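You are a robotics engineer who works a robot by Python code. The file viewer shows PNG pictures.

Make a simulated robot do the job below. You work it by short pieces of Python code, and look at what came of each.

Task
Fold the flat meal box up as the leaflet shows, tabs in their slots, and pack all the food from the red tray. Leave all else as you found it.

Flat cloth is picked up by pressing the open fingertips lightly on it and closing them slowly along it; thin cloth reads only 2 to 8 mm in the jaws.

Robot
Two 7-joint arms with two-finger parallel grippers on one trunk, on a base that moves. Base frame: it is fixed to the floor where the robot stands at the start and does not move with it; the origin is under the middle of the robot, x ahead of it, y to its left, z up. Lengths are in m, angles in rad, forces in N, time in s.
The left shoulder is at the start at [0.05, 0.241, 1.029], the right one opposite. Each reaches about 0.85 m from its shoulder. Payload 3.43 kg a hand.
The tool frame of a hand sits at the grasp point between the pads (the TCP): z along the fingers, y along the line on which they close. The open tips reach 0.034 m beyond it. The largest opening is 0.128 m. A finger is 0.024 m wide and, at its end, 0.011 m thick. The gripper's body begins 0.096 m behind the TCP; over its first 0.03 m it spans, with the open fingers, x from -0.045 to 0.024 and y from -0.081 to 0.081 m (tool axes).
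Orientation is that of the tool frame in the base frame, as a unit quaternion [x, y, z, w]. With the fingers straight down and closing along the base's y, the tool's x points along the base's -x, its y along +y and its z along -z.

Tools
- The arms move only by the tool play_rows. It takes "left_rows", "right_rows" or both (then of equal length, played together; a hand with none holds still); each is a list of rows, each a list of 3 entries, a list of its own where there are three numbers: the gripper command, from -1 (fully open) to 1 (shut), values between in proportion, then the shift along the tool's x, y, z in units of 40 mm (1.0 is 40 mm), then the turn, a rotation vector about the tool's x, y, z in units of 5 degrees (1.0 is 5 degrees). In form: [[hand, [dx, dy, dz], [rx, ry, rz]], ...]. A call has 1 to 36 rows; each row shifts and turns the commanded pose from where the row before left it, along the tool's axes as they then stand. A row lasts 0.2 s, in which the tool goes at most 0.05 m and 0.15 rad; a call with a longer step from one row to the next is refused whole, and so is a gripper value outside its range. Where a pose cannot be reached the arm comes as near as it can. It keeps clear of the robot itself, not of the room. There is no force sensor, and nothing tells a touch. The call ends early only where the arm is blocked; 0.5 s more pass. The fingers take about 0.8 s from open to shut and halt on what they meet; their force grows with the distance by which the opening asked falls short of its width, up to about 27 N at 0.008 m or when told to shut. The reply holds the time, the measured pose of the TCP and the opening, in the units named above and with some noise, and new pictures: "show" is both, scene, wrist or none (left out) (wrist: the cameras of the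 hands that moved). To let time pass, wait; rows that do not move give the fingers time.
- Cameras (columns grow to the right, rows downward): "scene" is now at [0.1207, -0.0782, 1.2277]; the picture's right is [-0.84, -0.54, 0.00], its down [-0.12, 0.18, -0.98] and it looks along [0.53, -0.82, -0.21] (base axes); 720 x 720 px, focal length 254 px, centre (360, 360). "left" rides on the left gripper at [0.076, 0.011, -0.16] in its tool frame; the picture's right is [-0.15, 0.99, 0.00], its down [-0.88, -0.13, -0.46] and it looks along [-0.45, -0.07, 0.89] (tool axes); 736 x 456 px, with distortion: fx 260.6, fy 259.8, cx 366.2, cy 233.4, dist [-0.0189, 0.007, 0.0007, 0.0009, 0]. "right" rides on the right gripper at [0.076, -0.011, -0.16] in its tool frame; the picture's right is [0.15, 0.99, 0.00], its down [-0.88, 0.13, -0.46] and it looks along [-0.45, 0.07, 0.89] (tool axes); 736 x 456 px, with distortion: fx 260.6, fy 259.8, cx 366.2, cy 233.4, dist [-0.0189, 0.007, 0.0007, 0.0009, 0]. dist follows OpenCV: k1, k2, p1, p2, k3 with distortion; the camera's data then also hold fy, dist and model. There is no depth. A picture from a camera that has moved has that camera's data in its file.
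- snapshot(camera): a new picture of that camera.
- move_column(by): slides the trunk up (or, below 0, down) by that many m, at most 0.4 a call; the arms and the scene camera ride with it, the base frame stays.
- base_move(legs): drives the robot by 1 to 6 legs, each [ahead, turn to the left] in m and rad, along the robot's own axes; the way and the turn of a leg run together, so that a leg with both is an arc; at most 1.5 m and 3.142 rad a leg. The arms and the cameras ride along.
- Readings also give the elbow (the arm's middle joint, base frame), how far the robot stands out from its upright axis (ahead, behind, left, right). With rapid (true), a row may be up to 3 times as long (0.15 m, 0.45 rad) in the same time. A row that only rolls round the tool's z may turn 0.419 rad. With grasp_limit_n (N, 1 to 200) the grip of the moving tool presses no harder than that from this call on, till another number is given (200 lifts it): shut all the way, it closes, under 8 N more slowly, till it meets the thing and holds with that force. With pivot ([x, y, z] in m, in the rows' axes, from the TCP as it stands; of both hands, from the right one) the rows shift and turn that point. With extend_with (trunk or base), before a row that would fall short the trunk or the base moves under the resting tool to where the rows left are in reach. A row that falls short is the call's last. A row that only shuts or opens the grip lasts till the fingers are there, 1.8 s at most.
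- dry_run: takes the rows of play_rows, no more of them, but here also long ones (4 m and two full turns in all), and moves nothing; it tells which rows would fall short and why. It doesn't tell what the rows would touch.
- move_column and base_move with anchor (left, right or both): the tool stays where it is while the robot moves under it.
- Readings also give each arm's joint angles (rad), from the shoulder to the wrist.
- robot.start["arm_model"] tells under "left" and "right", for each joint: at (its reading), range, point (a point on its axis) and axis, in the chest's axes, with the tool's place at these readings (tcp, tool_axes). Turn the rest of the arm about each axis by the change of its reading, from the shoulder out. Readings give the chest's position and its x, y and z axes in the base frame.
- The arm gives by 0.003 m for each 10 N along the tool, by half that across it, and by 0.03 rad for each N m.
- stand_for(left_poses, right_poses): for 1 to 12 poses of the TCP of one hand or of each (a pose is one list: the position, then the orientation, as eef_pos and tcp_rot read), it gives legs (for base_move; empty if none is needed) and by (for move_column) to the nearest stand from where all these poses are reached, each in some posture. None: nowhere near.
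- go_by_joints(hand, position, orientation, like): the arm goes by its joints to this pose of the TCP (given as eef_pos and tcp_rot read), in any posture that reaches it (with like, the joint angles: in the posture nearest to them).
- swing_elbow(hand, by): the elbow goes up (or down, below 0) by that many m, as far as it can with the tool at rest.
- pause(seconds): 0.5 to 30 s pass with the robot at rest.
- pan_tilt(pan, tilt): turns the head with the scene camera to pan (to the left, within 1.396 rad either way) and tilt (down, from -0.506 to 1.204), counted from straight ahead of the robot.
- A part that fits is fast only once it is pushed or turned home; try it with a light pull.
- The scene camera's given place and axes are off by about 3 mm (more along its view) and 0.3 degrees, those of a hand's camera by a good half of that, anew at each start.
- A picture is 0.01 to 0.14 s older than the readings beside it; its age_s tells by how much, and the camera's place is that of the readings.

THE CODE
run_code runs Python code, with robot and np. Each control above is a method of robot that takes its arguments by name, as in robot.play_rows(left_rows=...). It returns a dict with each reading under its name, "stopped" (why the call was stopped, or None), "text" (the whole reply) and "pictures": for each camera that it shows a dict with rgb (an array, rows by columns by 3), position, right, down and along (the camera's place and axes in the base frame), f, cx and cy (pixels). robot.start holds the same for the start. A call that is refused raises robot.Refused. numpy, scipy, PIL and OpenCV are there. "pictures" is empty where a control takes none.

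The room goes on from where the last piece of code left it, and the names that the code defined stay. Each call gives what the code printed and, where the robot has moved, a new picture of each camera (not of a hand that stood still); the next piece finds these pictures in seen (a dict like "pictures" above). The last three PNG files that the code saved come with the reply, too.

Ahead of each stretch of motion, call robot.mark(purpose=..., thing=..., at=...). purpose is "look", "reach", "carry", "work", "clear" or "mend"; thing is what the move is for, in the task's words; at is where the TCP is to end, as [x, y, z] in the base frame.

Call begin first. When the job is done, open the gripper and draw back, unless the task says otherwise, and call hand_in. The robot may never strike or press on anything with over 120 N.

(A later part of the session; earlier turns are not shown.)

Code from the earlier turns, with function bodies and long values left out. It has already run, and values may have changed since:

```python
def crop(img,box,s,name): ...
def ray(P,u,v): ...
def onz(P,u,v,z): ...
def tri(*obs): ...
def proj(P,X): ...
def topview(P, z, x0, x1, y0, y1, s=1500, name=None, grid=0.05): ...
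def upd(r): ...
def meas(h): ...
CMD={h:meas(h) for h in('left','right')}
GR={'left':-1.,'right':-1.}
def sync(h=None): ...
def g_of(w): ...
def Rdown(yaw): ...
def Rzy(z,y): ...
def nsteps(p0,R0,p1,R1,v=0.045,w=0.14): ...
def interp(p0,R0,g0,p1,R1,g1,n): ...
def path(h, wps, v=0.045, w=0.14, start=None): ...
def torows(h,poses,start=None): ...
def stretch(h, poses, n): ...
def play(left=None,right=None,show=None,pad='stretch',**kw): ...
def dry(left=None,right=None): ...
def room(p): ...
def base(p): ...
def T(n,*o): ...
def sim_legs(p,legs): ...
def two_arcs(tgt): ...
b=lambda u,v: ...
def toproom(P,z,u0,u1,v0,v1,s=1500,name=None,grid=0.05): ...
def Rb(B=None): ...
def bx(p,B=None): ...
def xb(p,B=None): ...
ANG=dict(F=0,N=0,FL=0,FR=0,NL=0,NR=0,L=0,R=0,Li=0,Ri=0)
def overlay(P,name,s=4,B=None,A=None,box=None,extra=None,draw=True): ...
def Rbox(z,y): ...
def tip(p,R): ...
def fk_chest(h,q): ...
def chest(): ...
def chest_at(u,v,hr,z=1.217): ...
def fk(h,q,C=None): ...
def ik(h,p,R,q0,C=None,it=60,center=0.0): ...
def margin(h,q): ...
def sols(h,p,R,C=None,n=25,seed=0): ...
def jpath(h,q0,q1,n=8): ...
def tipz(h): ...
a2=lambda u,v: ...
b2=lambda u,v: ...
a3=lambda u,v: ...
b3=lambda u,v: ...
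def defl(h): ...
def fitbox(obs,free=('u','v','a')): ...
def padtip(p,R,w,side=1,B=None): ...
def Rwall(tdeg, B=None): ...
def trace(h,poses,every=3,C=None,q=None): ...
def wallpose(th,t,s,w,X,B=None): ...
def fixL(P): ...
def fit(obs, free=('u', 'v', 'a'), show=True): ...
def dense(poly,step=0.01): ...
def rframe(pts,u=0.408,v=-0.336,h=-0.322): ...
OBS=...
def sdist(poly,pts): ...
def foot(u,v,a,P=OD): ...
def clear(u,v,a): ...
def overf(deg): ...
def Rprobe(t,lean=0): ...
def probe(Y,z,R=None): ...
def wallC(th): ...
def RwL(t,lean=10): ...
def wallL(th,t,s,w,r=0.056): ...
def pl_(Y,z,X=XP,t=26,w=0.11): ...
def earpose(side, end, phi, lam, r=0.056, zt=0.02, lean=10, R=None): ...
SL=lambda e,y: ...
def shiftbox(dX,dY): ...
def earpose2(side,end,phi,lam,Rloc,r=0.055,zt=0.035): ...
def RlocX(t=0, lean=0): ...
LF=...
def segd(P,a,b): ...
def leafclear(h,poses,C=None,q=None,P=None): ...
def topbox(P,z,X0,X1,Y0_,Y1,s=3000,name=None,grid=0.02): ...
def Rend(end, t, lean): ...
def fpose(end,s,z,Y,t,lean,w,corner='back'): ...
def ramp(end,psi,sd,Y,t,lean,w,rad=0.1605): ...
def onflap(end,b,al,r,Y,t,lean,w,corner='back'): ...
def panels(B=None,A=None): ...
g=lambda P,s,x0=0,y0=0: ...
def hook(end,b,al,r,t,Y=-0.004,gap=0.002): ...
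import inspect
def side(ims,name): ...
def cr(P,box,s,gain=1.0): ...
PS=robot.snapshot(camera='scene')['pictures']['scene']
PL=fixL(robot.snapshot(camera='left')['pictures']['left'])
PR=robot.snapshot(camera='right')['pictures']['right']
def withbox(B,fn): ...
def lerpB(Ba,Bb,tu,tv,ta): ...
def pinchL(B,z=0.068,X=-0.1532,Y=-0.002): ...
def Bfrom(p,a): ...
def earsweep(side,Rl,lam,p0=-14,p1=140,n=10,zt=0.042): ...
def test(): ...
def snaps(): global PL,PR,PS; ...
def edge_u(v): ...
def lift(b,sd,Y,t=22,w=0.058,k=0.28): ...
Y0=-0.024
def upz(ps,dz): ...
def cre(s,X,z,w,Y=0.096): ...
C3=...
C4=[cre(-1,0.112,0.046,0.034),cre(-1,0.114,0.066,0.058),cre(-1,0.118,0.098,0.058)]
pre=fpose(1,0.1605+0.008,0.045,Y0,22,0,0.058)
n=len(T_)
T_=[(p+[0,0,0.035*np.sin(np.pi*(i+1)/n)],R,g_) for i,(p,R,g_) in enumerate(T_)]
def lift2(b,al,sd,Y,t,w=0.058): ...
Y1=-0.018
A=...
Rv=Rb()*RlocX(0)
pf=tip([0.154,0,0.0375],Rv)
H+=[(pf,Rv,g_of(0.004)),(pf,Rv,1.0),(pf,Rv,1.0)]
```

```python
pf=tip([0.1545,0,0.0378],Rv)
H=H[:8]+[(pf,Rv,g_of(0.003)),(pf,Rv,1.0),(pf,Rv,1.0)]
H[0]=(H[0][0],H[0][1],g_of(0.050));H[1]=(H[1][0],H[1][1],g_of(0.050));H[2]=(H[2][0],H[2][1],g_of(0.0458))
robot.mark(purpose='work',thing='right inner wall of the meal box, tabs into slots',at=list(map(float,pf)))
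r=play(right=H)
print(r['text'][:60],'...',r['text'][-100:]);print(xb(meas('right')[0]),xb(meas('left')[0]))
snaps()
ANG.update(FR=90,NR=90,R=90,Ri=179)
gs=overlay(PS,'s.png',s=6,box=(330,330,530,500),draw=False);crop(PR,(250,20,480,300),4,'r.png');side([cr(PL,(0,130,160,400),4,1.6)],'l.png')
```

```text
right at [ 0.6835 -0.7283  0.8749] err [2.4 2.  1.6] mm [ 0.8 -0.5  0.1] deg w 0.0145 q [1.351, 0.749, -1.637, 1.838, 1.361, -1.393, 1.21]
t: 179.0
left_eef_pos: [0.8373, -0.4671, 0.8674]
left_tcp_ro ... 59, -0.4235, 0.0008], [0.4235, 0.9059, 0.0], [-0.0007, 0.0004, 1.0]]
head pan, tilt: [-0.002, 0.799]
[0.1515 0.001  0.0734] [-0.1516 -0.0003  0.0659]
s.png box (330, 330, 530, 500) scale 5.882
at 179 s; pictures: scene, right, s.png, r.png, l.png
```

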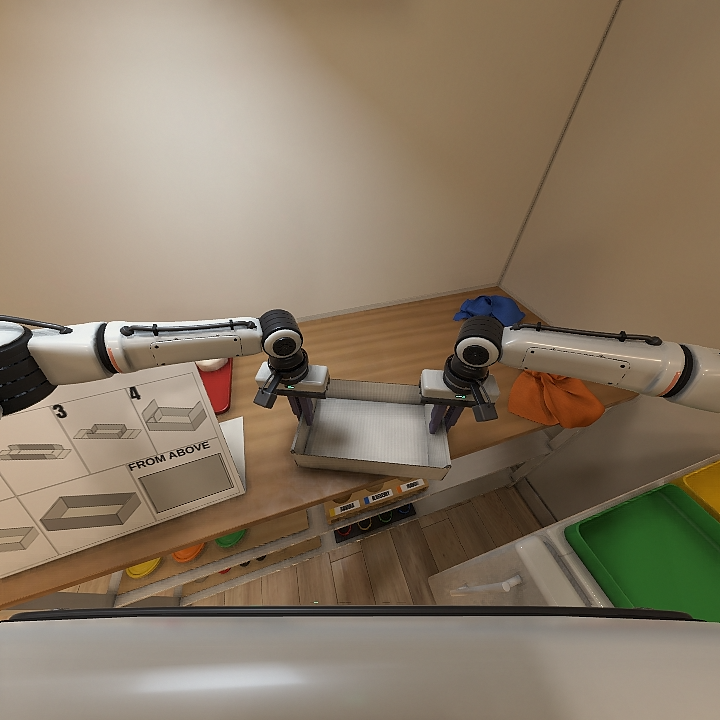

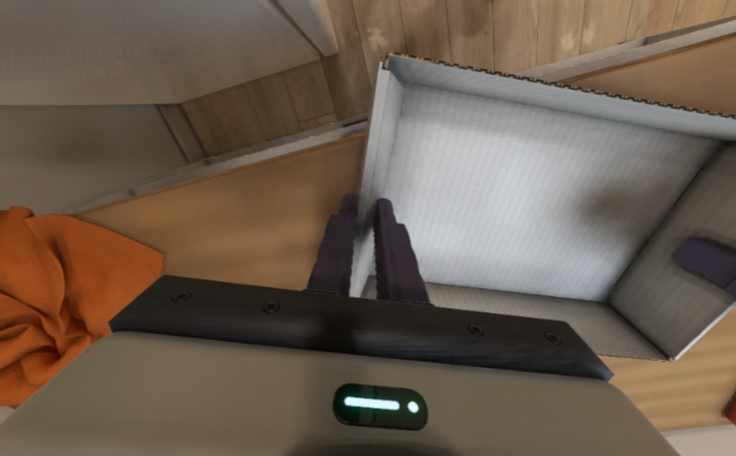

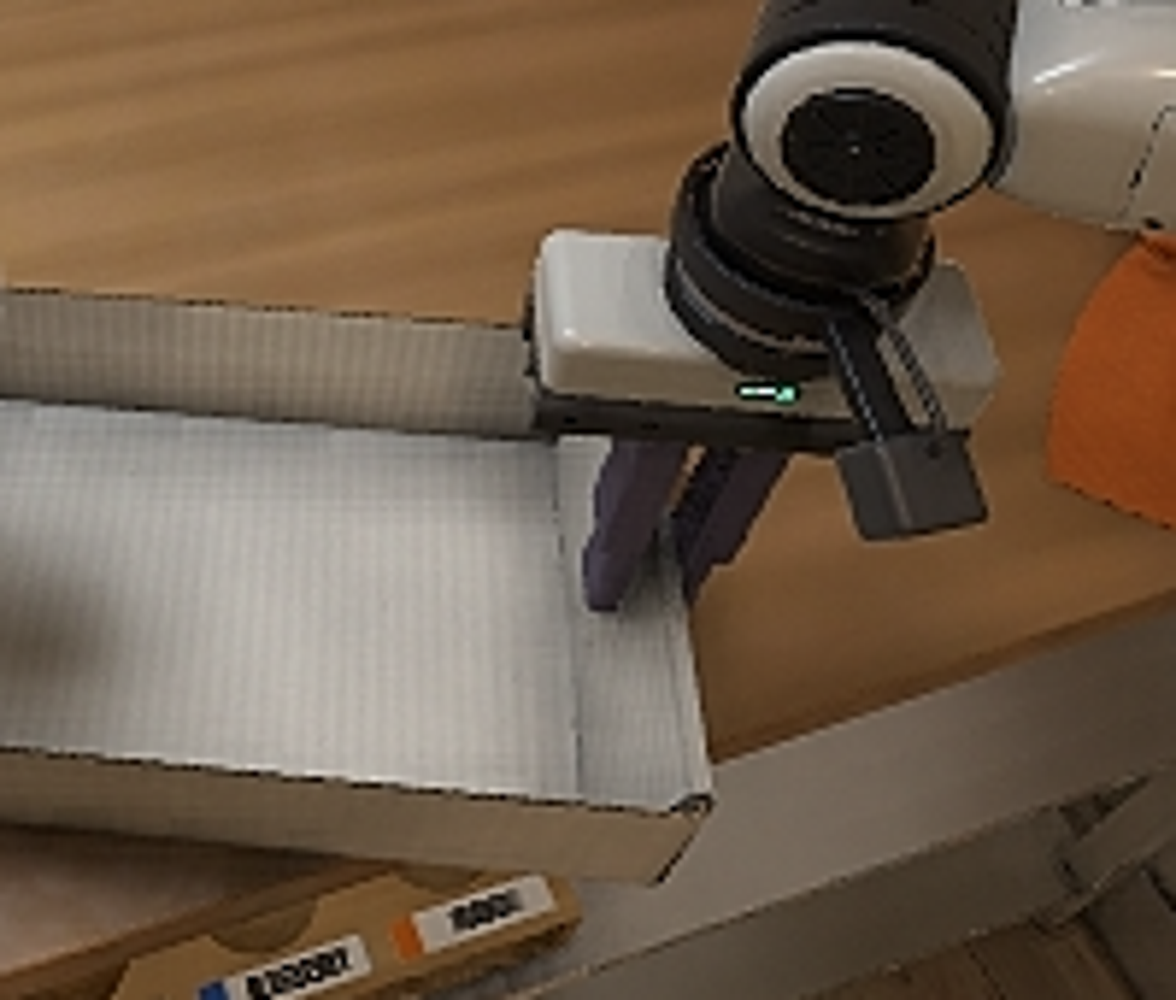

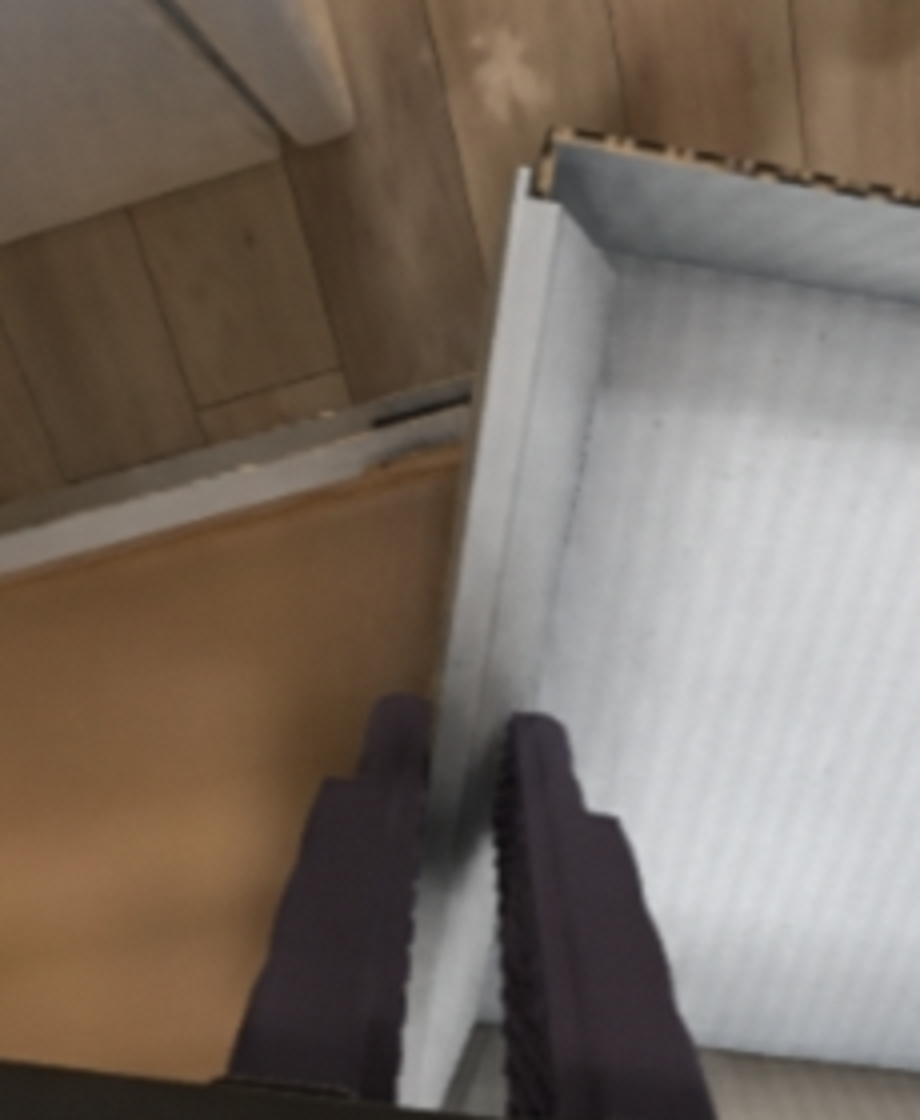

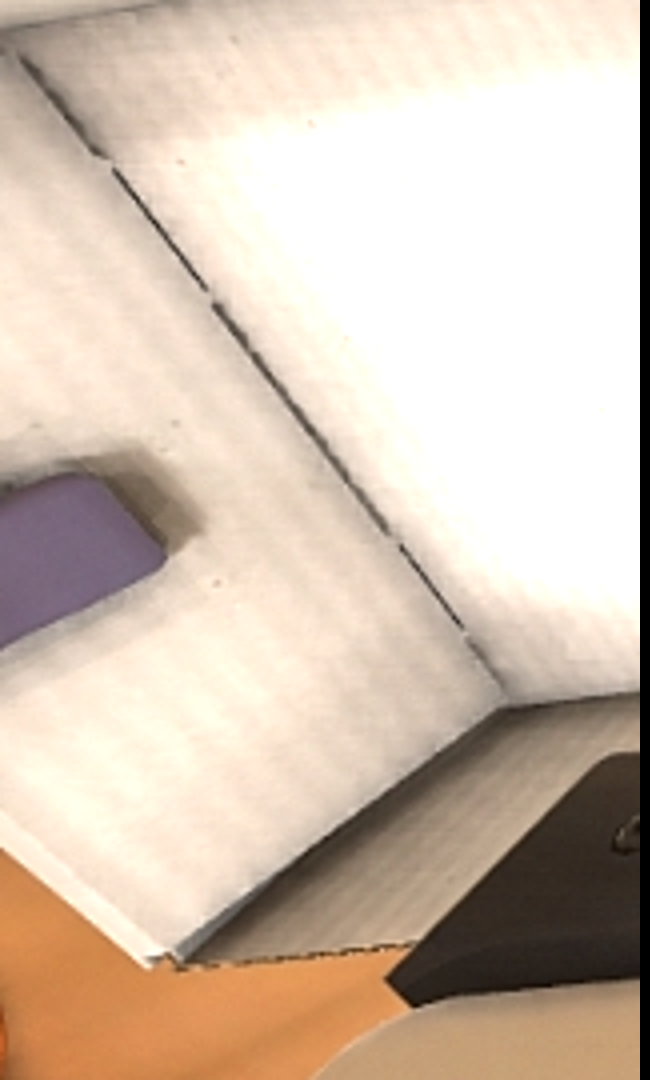

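```python
def incl(t,Xi,zi,gap=0.0,E=(0.1575,0.081)):
    tt=np.radians(-t);n=np.array([np.cos(tt),np.sin(tt)]);w=float((np.array(E)-[Xi,zi])@n)+gap
    return fpose(1,Xi-0.155,zi,0,t,0,w,'pad')
J=[incl(-5,0.1415,0.037,0.002),incl(-10,0.1395,0.033,0.002),incl(-16,0.138,0.028,0.001),incl(-16,0.138,0.028,0.001),incl(-16,0.1445,0.031),incl(-16,0.152,0.034),incl(-16,0.152,0.034)]
for p,R,g_ in J:
    w=0.064*(1-g_);print(round(w,4),xb(p+R.apply([0,w/2,0.034])),'outer',xb(p+R.apply([0,-w/2,0.034])))
dry(right=J)
robot.mark(purpose='work',thing='right inner wall of the meal box, tabs into slots',at=list(map(float,J[-1][0])))
r=play(right=J)
print(xb(meas('right')[0]),xb(meas('left')[0]))
PL0=PL;snaps()
gs=overlay(PS,'s.png',s=6,box=(330,330,530,500),draw=False);crop(PR,(250,20,480,300),4,'r.png');side([cr(PL0,(0,130,160,400),4,1.2),cr(PL,(0,130,160,400),4,1.2)],'l.png')
```

```text
0.0218 [ 0.1415 -0.      0.037 ] outer [0.1632 0.     0.0389]
0.0281 [ 0.1395 -0.      0.033 ] outer [ 0.1671 -0.      0.0379]
0.0344 [ 0.138 -0.     0.028] outer [0.171  0.     0.0375]
0.0344 [ 0.138 -0.     0.028] outer [0.171  0.     0.0375]
0.0263 [0.1445 0.     0.031 ] outer [0.1698 0.     0.0382]
0.0182 [ 0.152 -0.     0.034] outer [ 0.1695 -0.      0.039 ]
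0.0182 [ 0.152 -0.     0.034] outer [ 0.1695 -0.      0.039 ]
right every row is in reach
right at [ 0.685  -0.7253  0.8726] err [2.3 2.4 1.9] mm [ 0.9 -0.8 -0.1] deg w 0.0228 q [1.391, 0.539, -1.712, 1.737, 1.311, -1.616, 1.333]
[0.1482 0.0008 0.0711] [-0.1512 -0.0004  0.0659]
s.png box (330, 330, 530, 500) scale 5.882
at 181 s; pictures: scene, right, s.png, r.png, l.png
```

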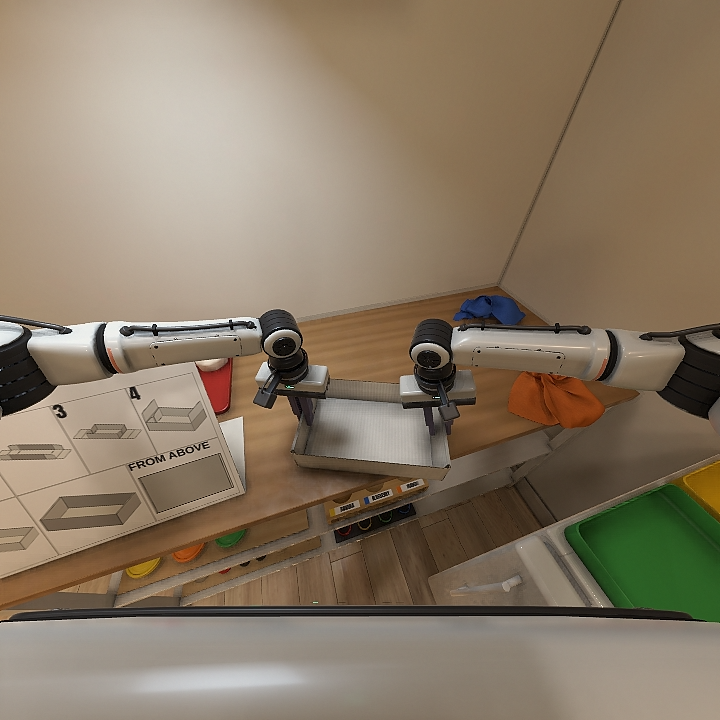

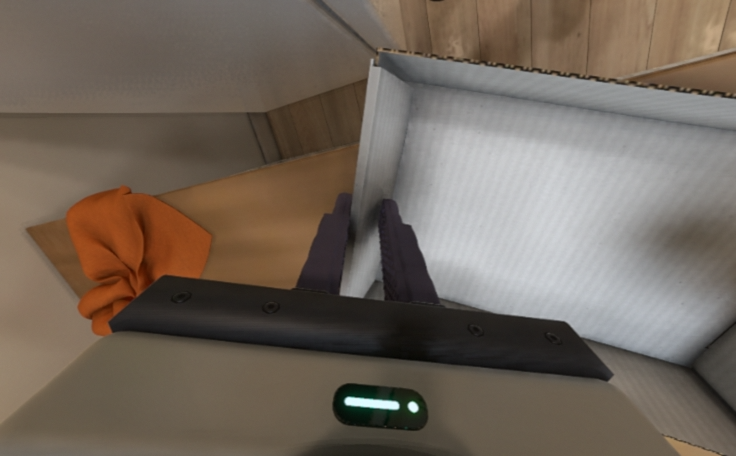

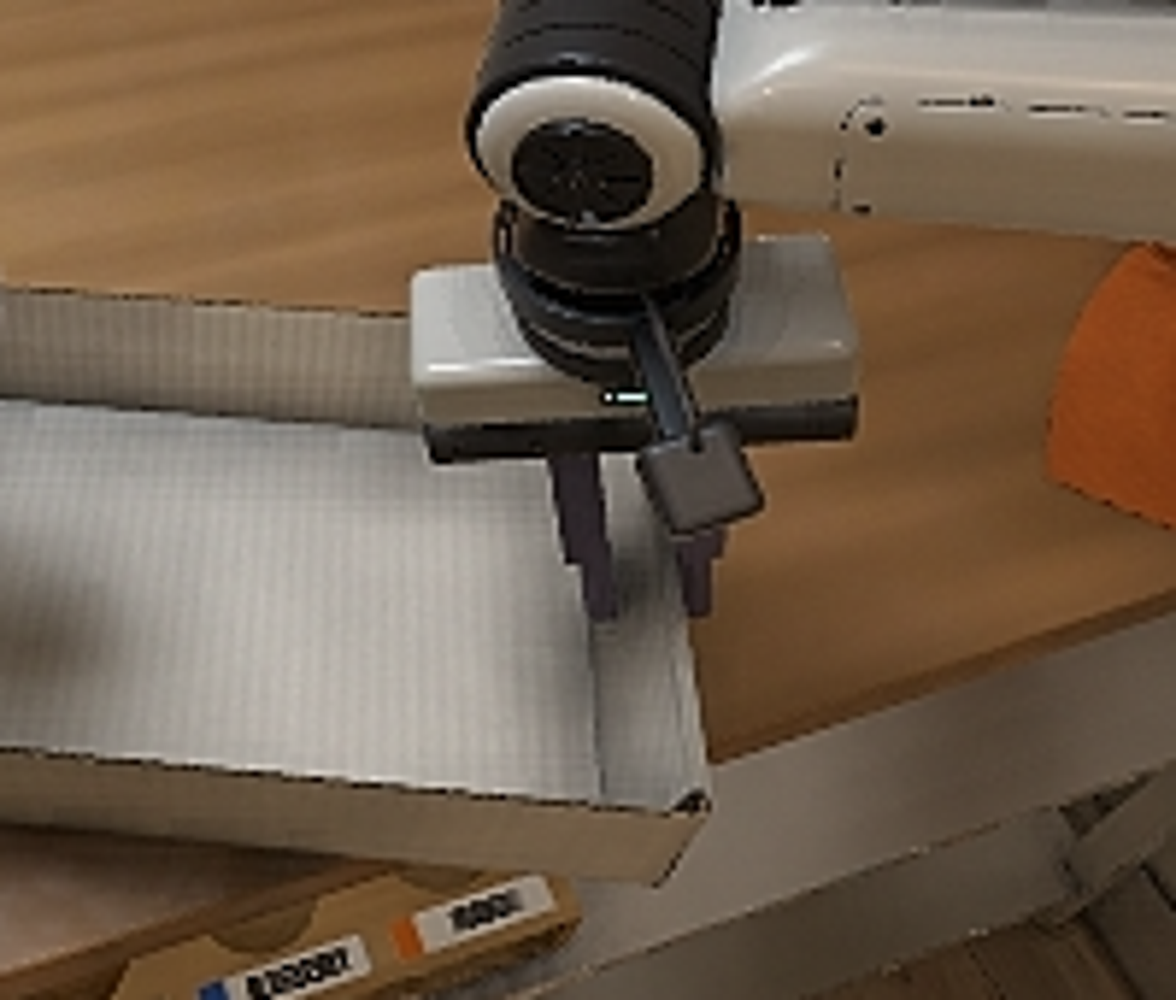

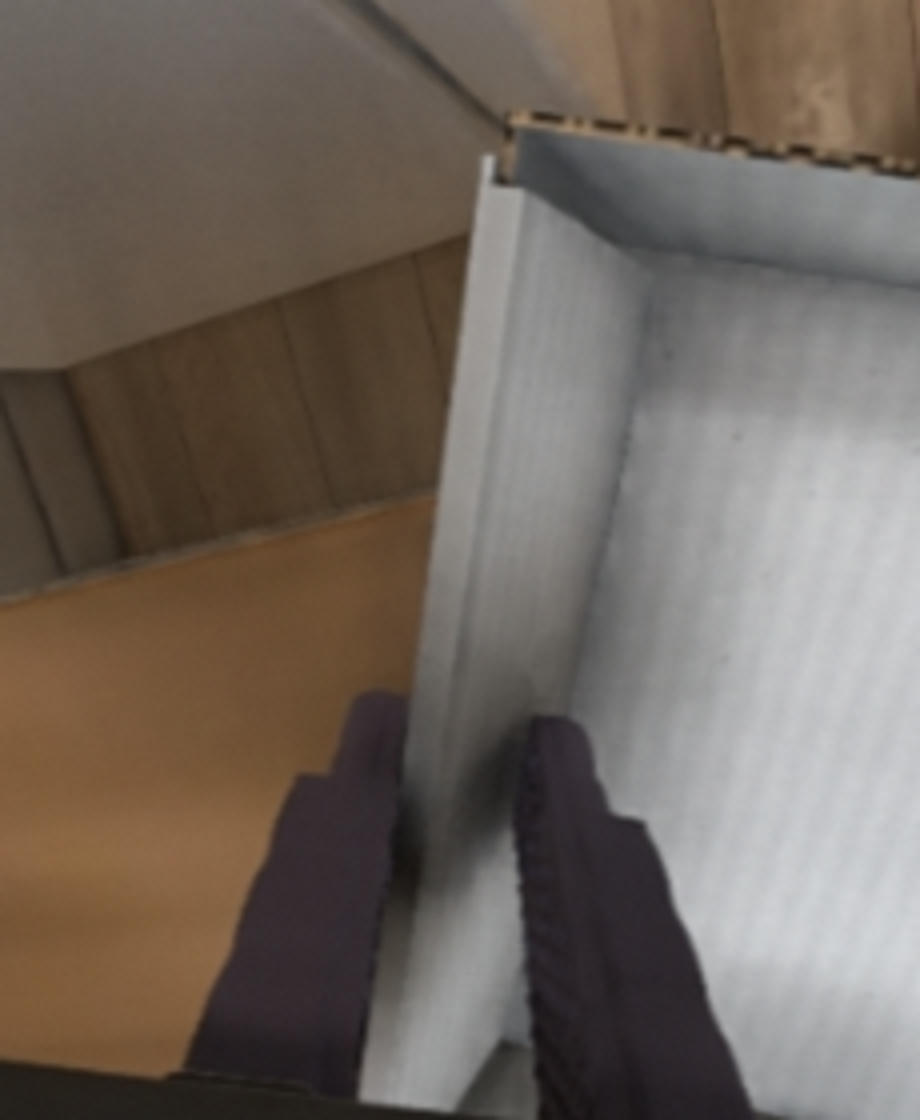

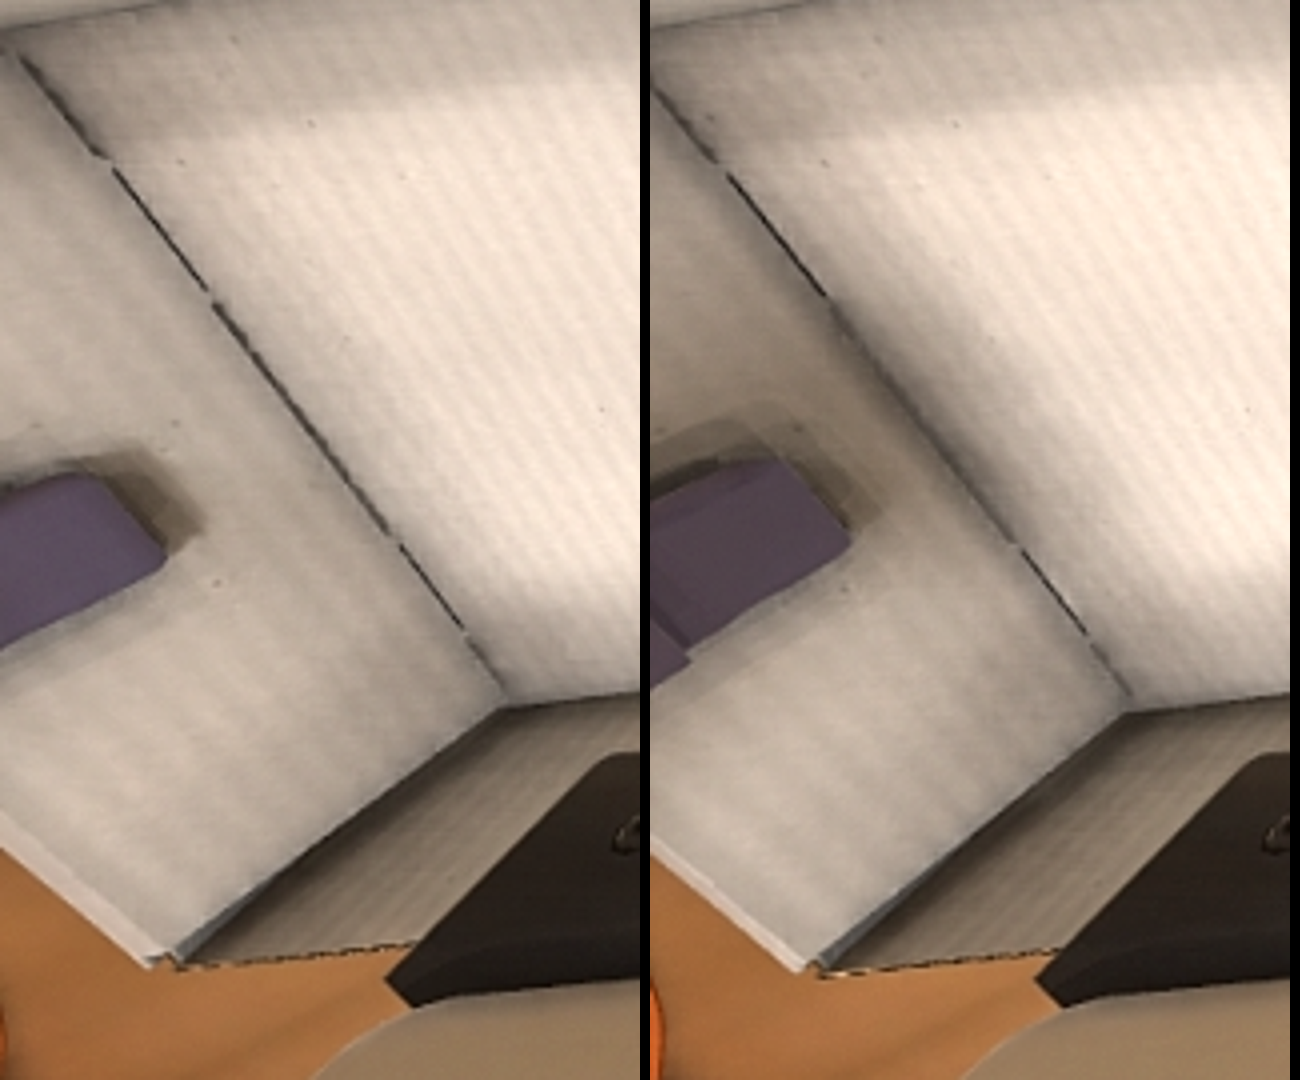

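```python
J=[incl(-12.5,0.151,0.0375,-0.002),incl(-9,0.1515,0.0385,-0.003),incl(-9,0.1515,0.0385,-0.003)]
for p,R,g_ in J:
    w=0.064*(1-g_);print(round(w,4),xb(p+R.apply([0,w/2,0.034])),'outer',xb(p+R.apply([0,-w/2,0.034])))
r=play(right=J)
p,R=meas('right');w=r['right_width'];print('inner tip',xb(p+R.apply([0,w/2,0.034])),xb(meas('left')[0]))
PL0=PL;snaps()
gs=overlay(PS,'s.png',s=6,box=(330,330,530,500),draw=False);crop(PR,(250,20,480,300),4,'r.png');side([cr(PL0,(0,130,160,400),4,1.2),cr(PL,(0,130,160,400),4,1.2)],'l.png')
```

```text
0.0138 [ 0.151  -0.      0.0375] outer [ 0.1644 -0.      0.0405]
0.0096 [0.1515 0.     0.0385] outer [ 0.161 -0.     0.04 ]
0.0096 [0.1515 0.     0.0385] outer [ 0.161 -0.     0.04 ]
right at [ 0.6819 -0.7283  0.8743] err [-1. -1. -0.] mm [ 0.4 -0.4 -0.3] deg w 0.011 q [1.389, 0.632, -1.691, 1.789, 1.335, -1.524, 1.295]
inner tip [ 0.1519 -0.0003  0.0384] [-0.1518 -0.0004  0.0659]
s.png box (330, 330, 530, 500) scale 5.882
at 182 s; pictures: scene, right, s.png, r.png, l.png
```

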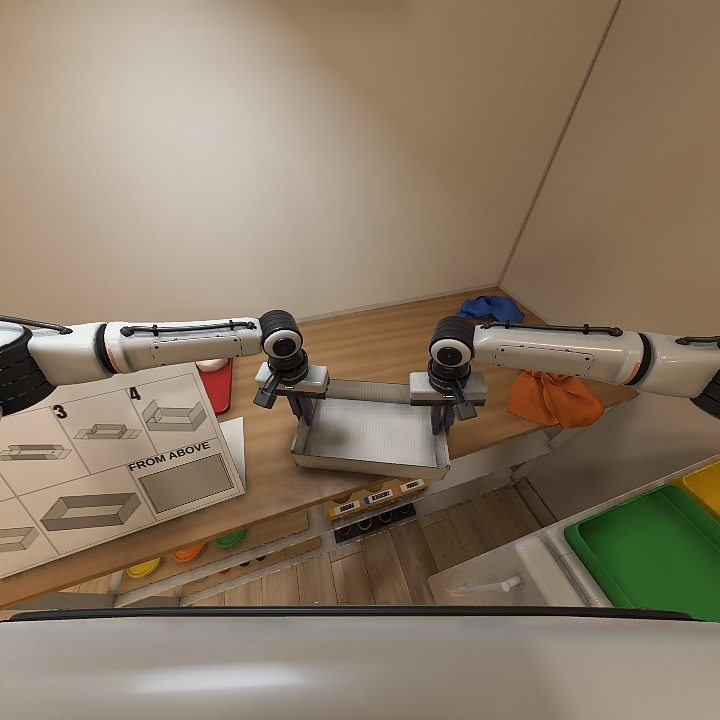

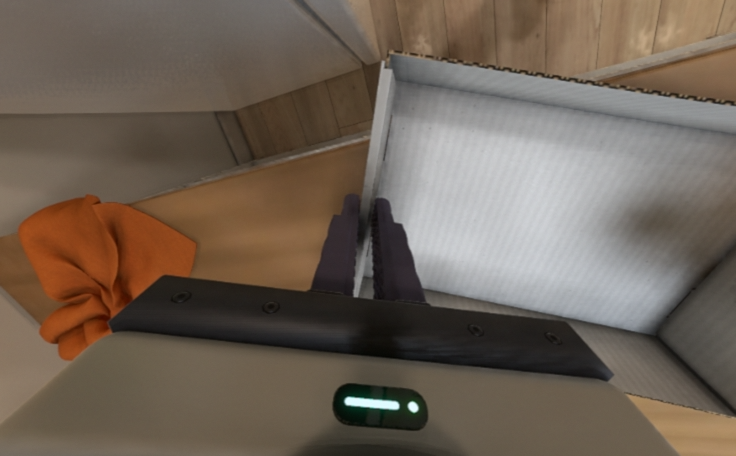

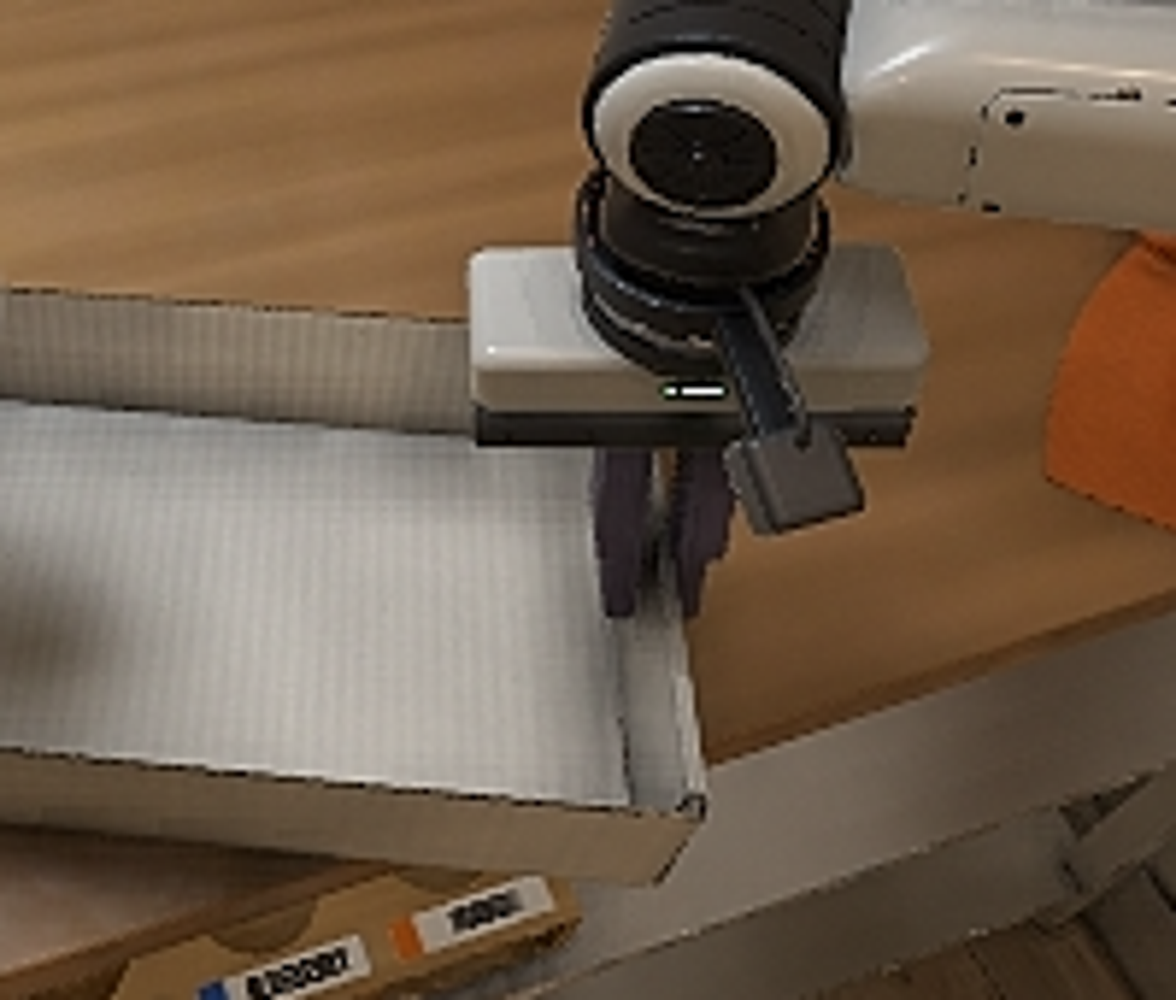

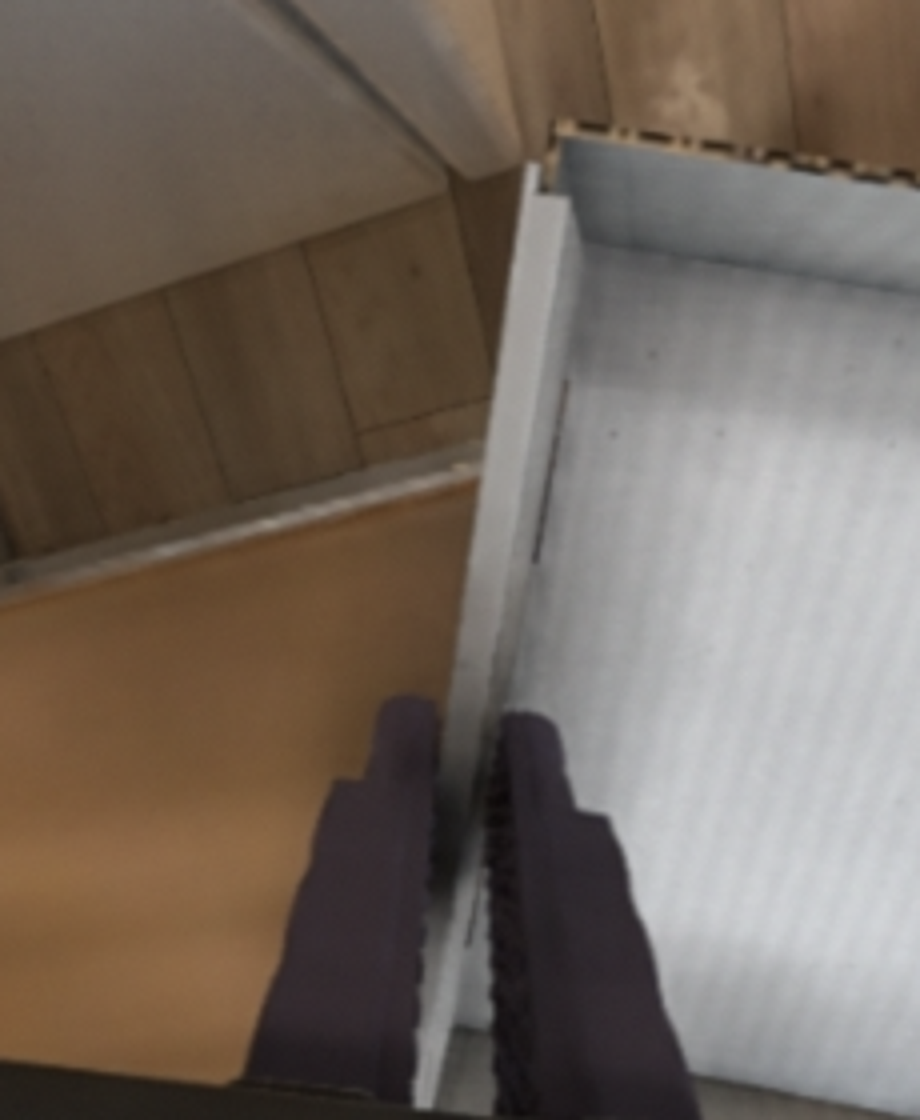

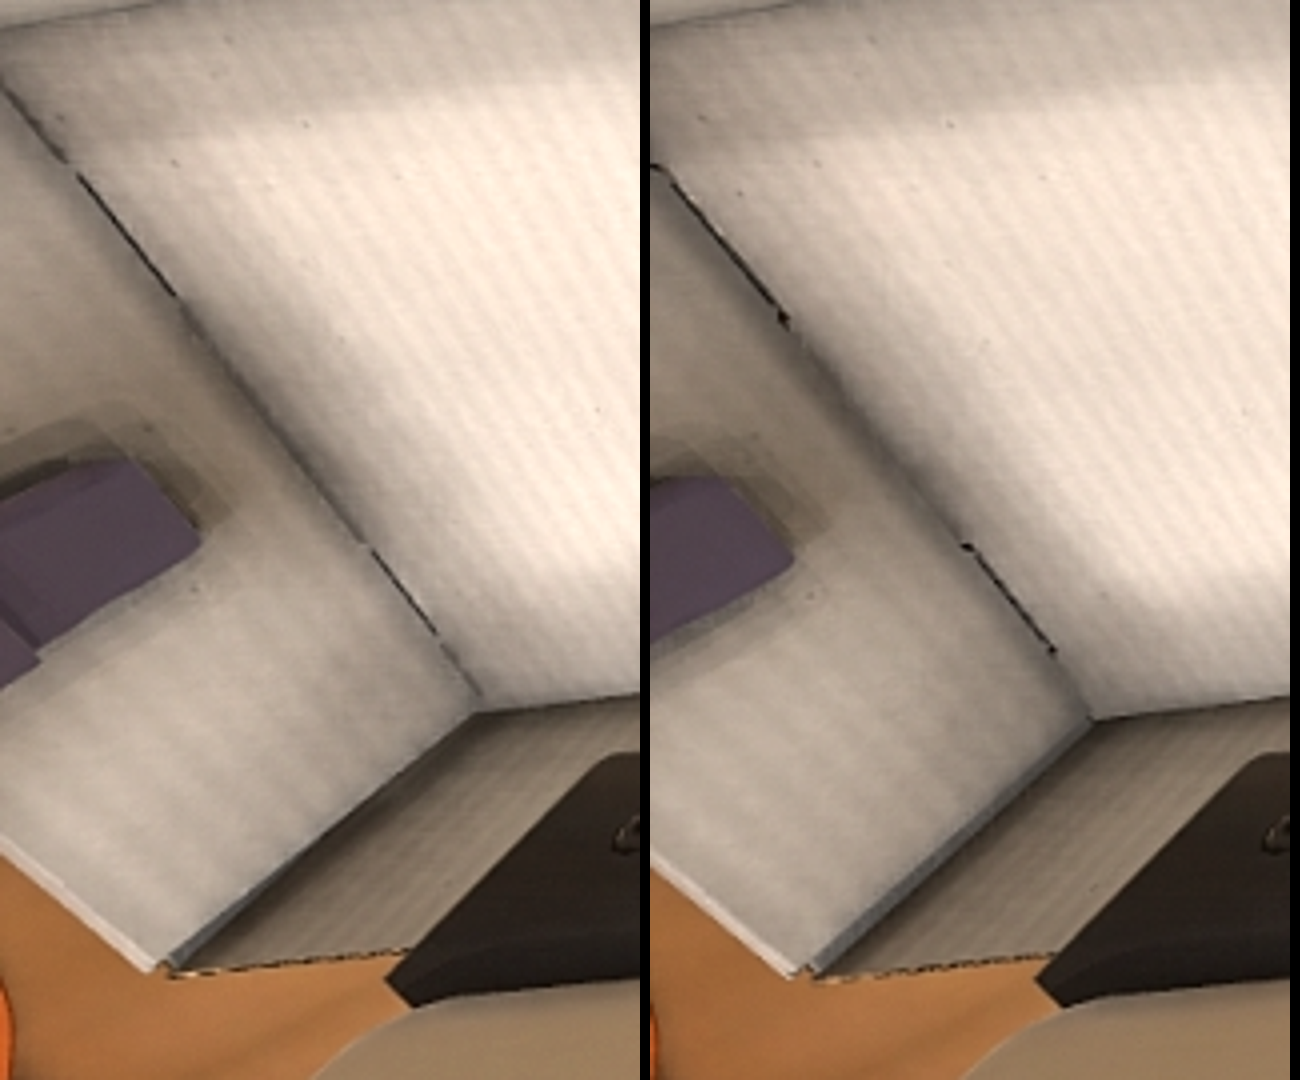

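```python
p,R=CMD['right'];g0=GR['right']
J=[(p+[0,0,-0.004],R,g0),(p+[0,0,-0.008],R,g0),(p+[0,0,-0.010],R,g0),(p+[0,0,-0.010],R,g0)]
robot.mark(purpose='work',thing='right inner wall of the meal box, pressed down into its slots',at=list(map(float,J[-1][0])))
r=play(right=J)
print(r['text'][:40],'...',r['text'][-60:])
p,R=meas('right');w=r['right_width'];print('inner tip',xb(p+R.apply([0,w/2,0.034])),xb(meas('left')[0]))
PL0=PL;PR0=PR;snaps()
side([cr(PR0,(350,40,420,200),7),cr(PR,(350,40,420,200),7)],'r.png');side([cr(PL0,(0,160,120,310),5.5,1.2),cr(PL,(0,160,120,310),5.5,1.2)],'l.png')
```

```text
right at [ 0.683  -0.7296  0.8687] err [ 0.1 -2.3  4.4] mm [ 0.3 -0.3 -0.3] deg w 0.0124 q [1.377, 0.628, -1.695, 1.778, 1.323, -1.517, 1.29]
t: 182.6
left_eef_pos: [0.8373, -0.4668, ... 04], [-0.0015, 0.0003, 1.0]]
head pan, tilt: [-0.002, 0.799]
inner tip [0.1518 0.0014 0.0327] [-0.1519 -0.0005  0.0659]
at 183 s; pictures: scene, right, r.png, l.png
```

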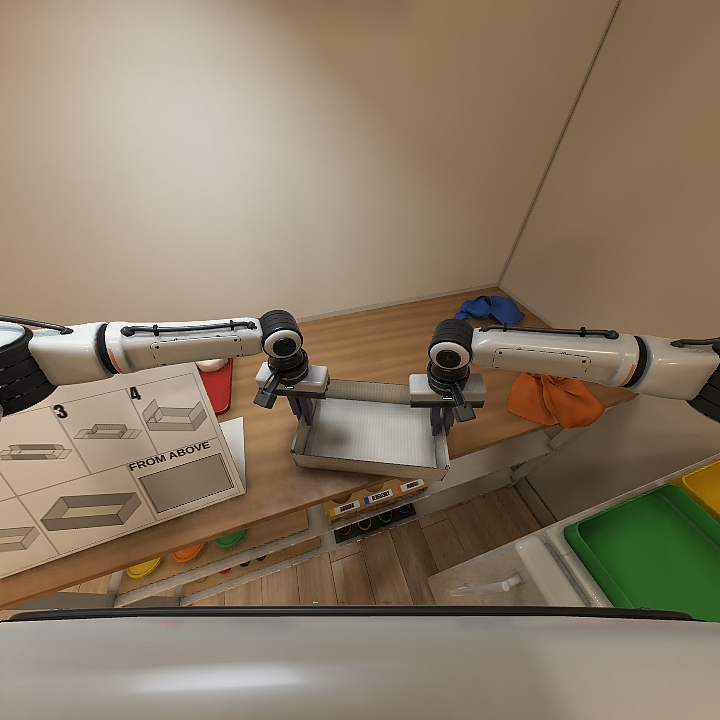

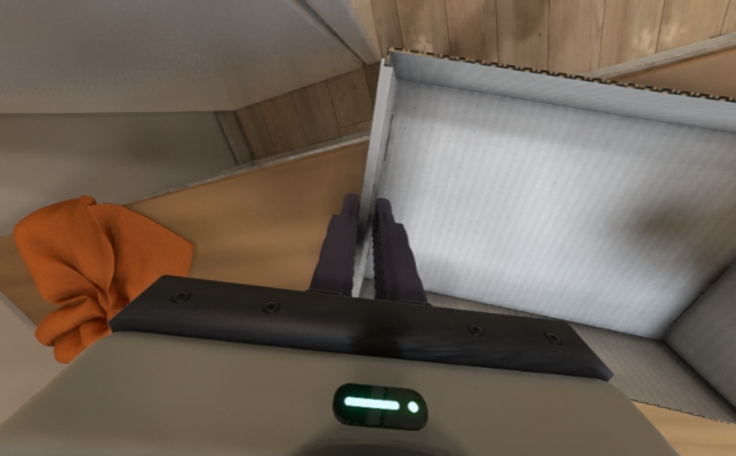

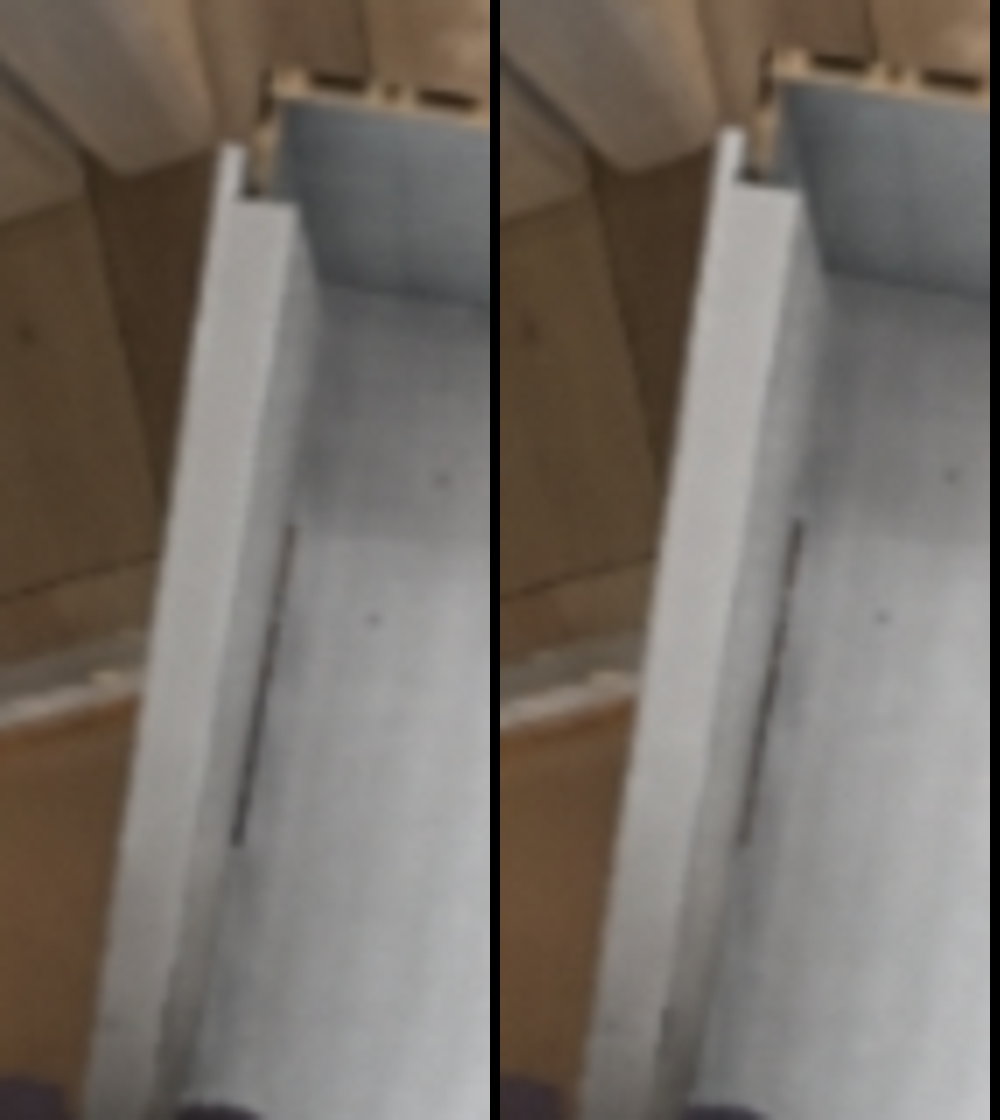

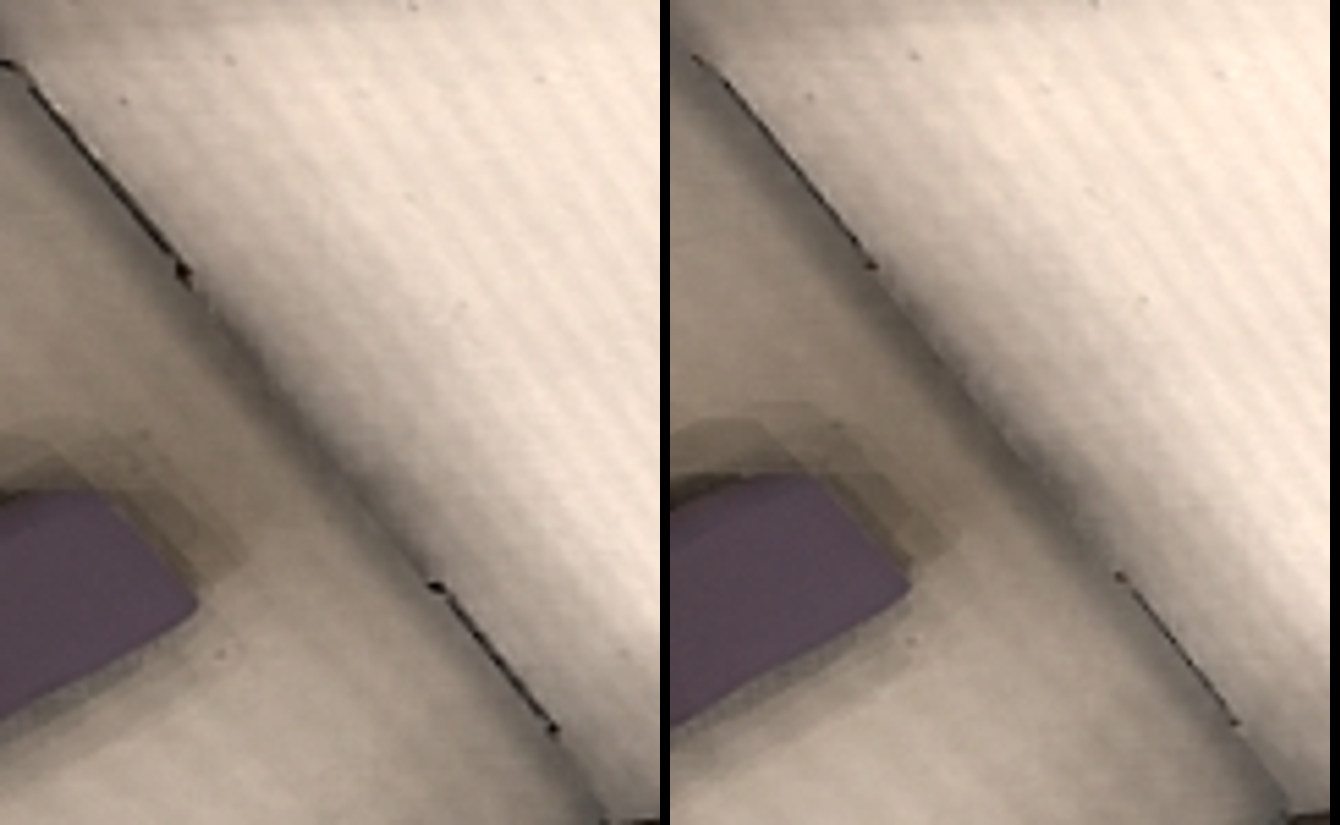

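```python
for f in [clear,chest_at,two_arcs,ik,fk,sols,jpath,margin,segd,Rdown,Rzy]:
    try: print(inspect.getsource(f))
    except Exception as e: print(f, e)
print(OBS);print(LF.shape,LF.min(0),LF.max(0))
print(robot.start['text'][:1400])
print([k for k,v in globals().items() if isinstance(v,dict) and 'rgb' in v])
```

```text
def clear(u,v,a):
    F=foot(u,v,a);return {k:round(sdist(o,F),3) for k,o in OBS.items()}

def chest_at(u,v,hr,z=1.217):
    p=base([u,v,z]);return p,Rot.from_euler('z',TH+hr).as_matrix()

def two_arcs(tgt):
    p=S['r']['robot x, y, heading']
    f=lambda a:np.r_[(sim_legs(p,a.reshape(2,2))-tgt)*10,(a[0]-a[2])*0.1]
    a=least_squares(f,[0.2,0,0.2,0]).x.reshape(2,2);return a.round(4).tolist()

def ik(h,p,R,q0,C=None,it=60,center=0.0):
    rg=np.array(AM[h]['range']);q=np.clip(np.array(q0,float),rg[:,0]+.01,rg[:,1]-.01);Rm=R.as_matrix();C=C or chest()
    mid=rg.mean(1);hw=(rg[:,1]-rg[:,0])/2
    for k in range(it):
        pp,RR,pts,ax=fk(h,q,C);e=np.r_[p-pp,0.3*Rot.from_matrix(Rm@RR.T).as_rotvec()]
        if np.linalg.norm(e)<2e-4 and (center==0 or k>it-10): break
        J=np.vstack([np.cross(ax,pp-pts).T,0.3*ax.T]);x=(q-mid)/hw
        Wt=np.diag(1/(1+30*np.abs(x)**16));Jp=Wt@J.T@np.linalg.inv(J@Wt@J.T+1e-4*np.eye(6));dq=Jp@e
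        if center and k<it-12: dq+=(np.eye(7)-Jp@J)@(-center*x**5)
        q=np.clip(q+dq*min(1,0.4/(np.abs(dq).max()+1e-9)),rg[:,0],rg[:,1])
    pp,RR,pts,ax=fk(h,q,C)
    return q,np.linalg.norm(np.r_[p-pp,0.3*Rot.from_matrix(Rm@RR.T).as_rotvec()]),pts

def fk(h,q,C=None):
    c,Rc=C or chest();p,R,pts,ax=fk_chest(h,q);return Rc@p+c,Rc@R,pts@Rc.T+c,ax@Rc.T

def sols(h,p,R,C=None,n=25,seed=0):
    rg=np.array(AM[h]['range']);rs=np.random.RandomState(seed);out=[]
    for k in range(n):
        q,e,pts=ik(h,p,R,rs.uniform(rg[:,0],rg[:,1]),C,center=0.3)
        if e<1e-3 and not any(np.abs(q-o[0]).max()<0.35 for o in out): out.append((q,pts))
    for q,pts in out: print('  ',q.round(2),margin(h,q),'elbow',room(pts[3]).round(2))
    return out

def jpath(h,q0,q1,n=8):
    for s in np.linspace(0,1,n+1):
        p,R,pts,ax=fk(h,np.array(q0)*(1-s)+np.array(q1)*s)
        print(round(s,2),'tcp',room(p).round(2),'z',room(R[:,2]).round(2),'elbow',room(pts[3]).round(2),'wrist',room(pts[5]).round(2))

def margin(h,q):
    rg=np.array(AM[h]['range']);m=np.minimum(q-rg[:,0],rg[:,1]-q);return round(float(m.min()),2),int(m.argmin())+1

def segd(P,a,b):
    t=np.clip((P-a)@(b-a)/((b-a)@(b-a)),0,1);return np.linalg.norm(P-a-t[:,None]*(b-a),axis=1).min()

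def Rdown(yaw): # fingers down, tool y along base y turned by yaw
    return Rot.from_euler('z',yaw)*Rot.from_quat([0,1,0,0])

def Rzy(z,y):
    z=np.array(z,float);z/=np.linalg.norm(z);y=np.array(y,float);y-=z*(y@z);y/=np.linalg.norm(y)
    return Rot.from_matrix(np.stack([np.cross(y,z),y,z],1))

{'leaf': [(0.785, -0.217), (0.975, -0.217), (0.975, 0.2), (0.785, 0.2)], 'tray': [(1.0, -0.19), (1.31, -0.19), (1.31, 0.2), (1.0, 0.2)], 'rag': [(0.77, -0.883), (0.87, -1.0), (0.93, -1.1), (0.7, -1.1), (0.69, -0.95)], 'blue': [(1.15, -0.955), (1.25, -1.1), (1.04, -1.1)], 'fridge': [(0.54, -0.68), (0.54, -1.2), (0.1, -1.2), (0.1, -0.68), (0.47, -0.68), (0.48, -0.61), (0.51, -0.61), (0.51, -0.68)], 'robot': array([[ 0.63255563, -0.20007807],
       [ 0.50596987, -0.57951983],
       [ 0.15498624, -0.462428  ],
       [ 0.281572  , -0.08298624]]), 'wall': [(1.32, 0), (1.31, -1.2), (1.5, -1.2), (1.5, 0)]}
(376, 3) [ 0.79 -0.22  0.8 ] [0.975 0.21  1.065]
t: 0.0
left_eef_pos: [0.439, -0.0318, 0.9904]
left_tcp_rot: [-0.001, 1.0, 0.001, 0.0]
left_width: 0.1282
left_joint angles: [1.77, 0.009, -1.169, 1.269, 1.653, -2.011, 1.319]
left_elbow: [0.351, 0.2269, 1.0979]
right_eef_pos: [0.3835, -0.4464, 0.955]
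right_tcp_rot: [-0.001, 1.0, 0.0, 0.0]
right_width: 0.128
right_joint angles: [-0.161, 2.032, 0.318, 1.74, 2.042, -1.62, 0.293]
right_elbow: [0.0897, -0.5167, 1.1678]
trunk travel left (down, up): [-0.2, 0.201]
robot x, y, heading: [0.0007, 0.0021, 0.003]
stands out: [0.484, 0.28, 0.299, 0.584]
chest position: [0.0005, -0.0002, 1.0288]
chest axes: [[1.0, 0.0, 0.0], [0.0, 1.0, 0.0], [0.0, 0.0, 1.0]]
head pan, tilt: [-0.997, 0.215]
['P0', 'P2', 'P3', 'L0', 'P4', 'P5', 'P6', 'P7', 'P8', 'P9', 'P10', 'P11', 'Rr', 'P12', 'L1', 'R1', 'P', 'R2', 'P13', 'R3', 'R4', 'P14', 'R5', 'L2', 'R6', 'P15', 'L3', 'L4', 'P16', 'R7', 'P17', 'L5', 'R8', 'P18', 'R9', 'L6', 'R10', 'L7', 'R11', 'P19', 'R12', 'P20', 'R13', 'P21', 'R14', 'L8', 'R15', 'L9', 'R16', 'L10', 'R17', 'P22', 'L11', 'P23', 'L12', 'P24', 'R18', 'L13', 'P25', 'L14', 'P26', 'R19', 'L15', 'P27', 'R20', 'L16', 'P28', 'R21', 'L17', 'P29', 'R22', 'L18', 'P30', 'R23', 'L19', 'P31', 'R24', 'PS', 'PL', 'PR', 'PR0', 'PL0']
at 183 s; pictures: none, as the robot has not moved
```

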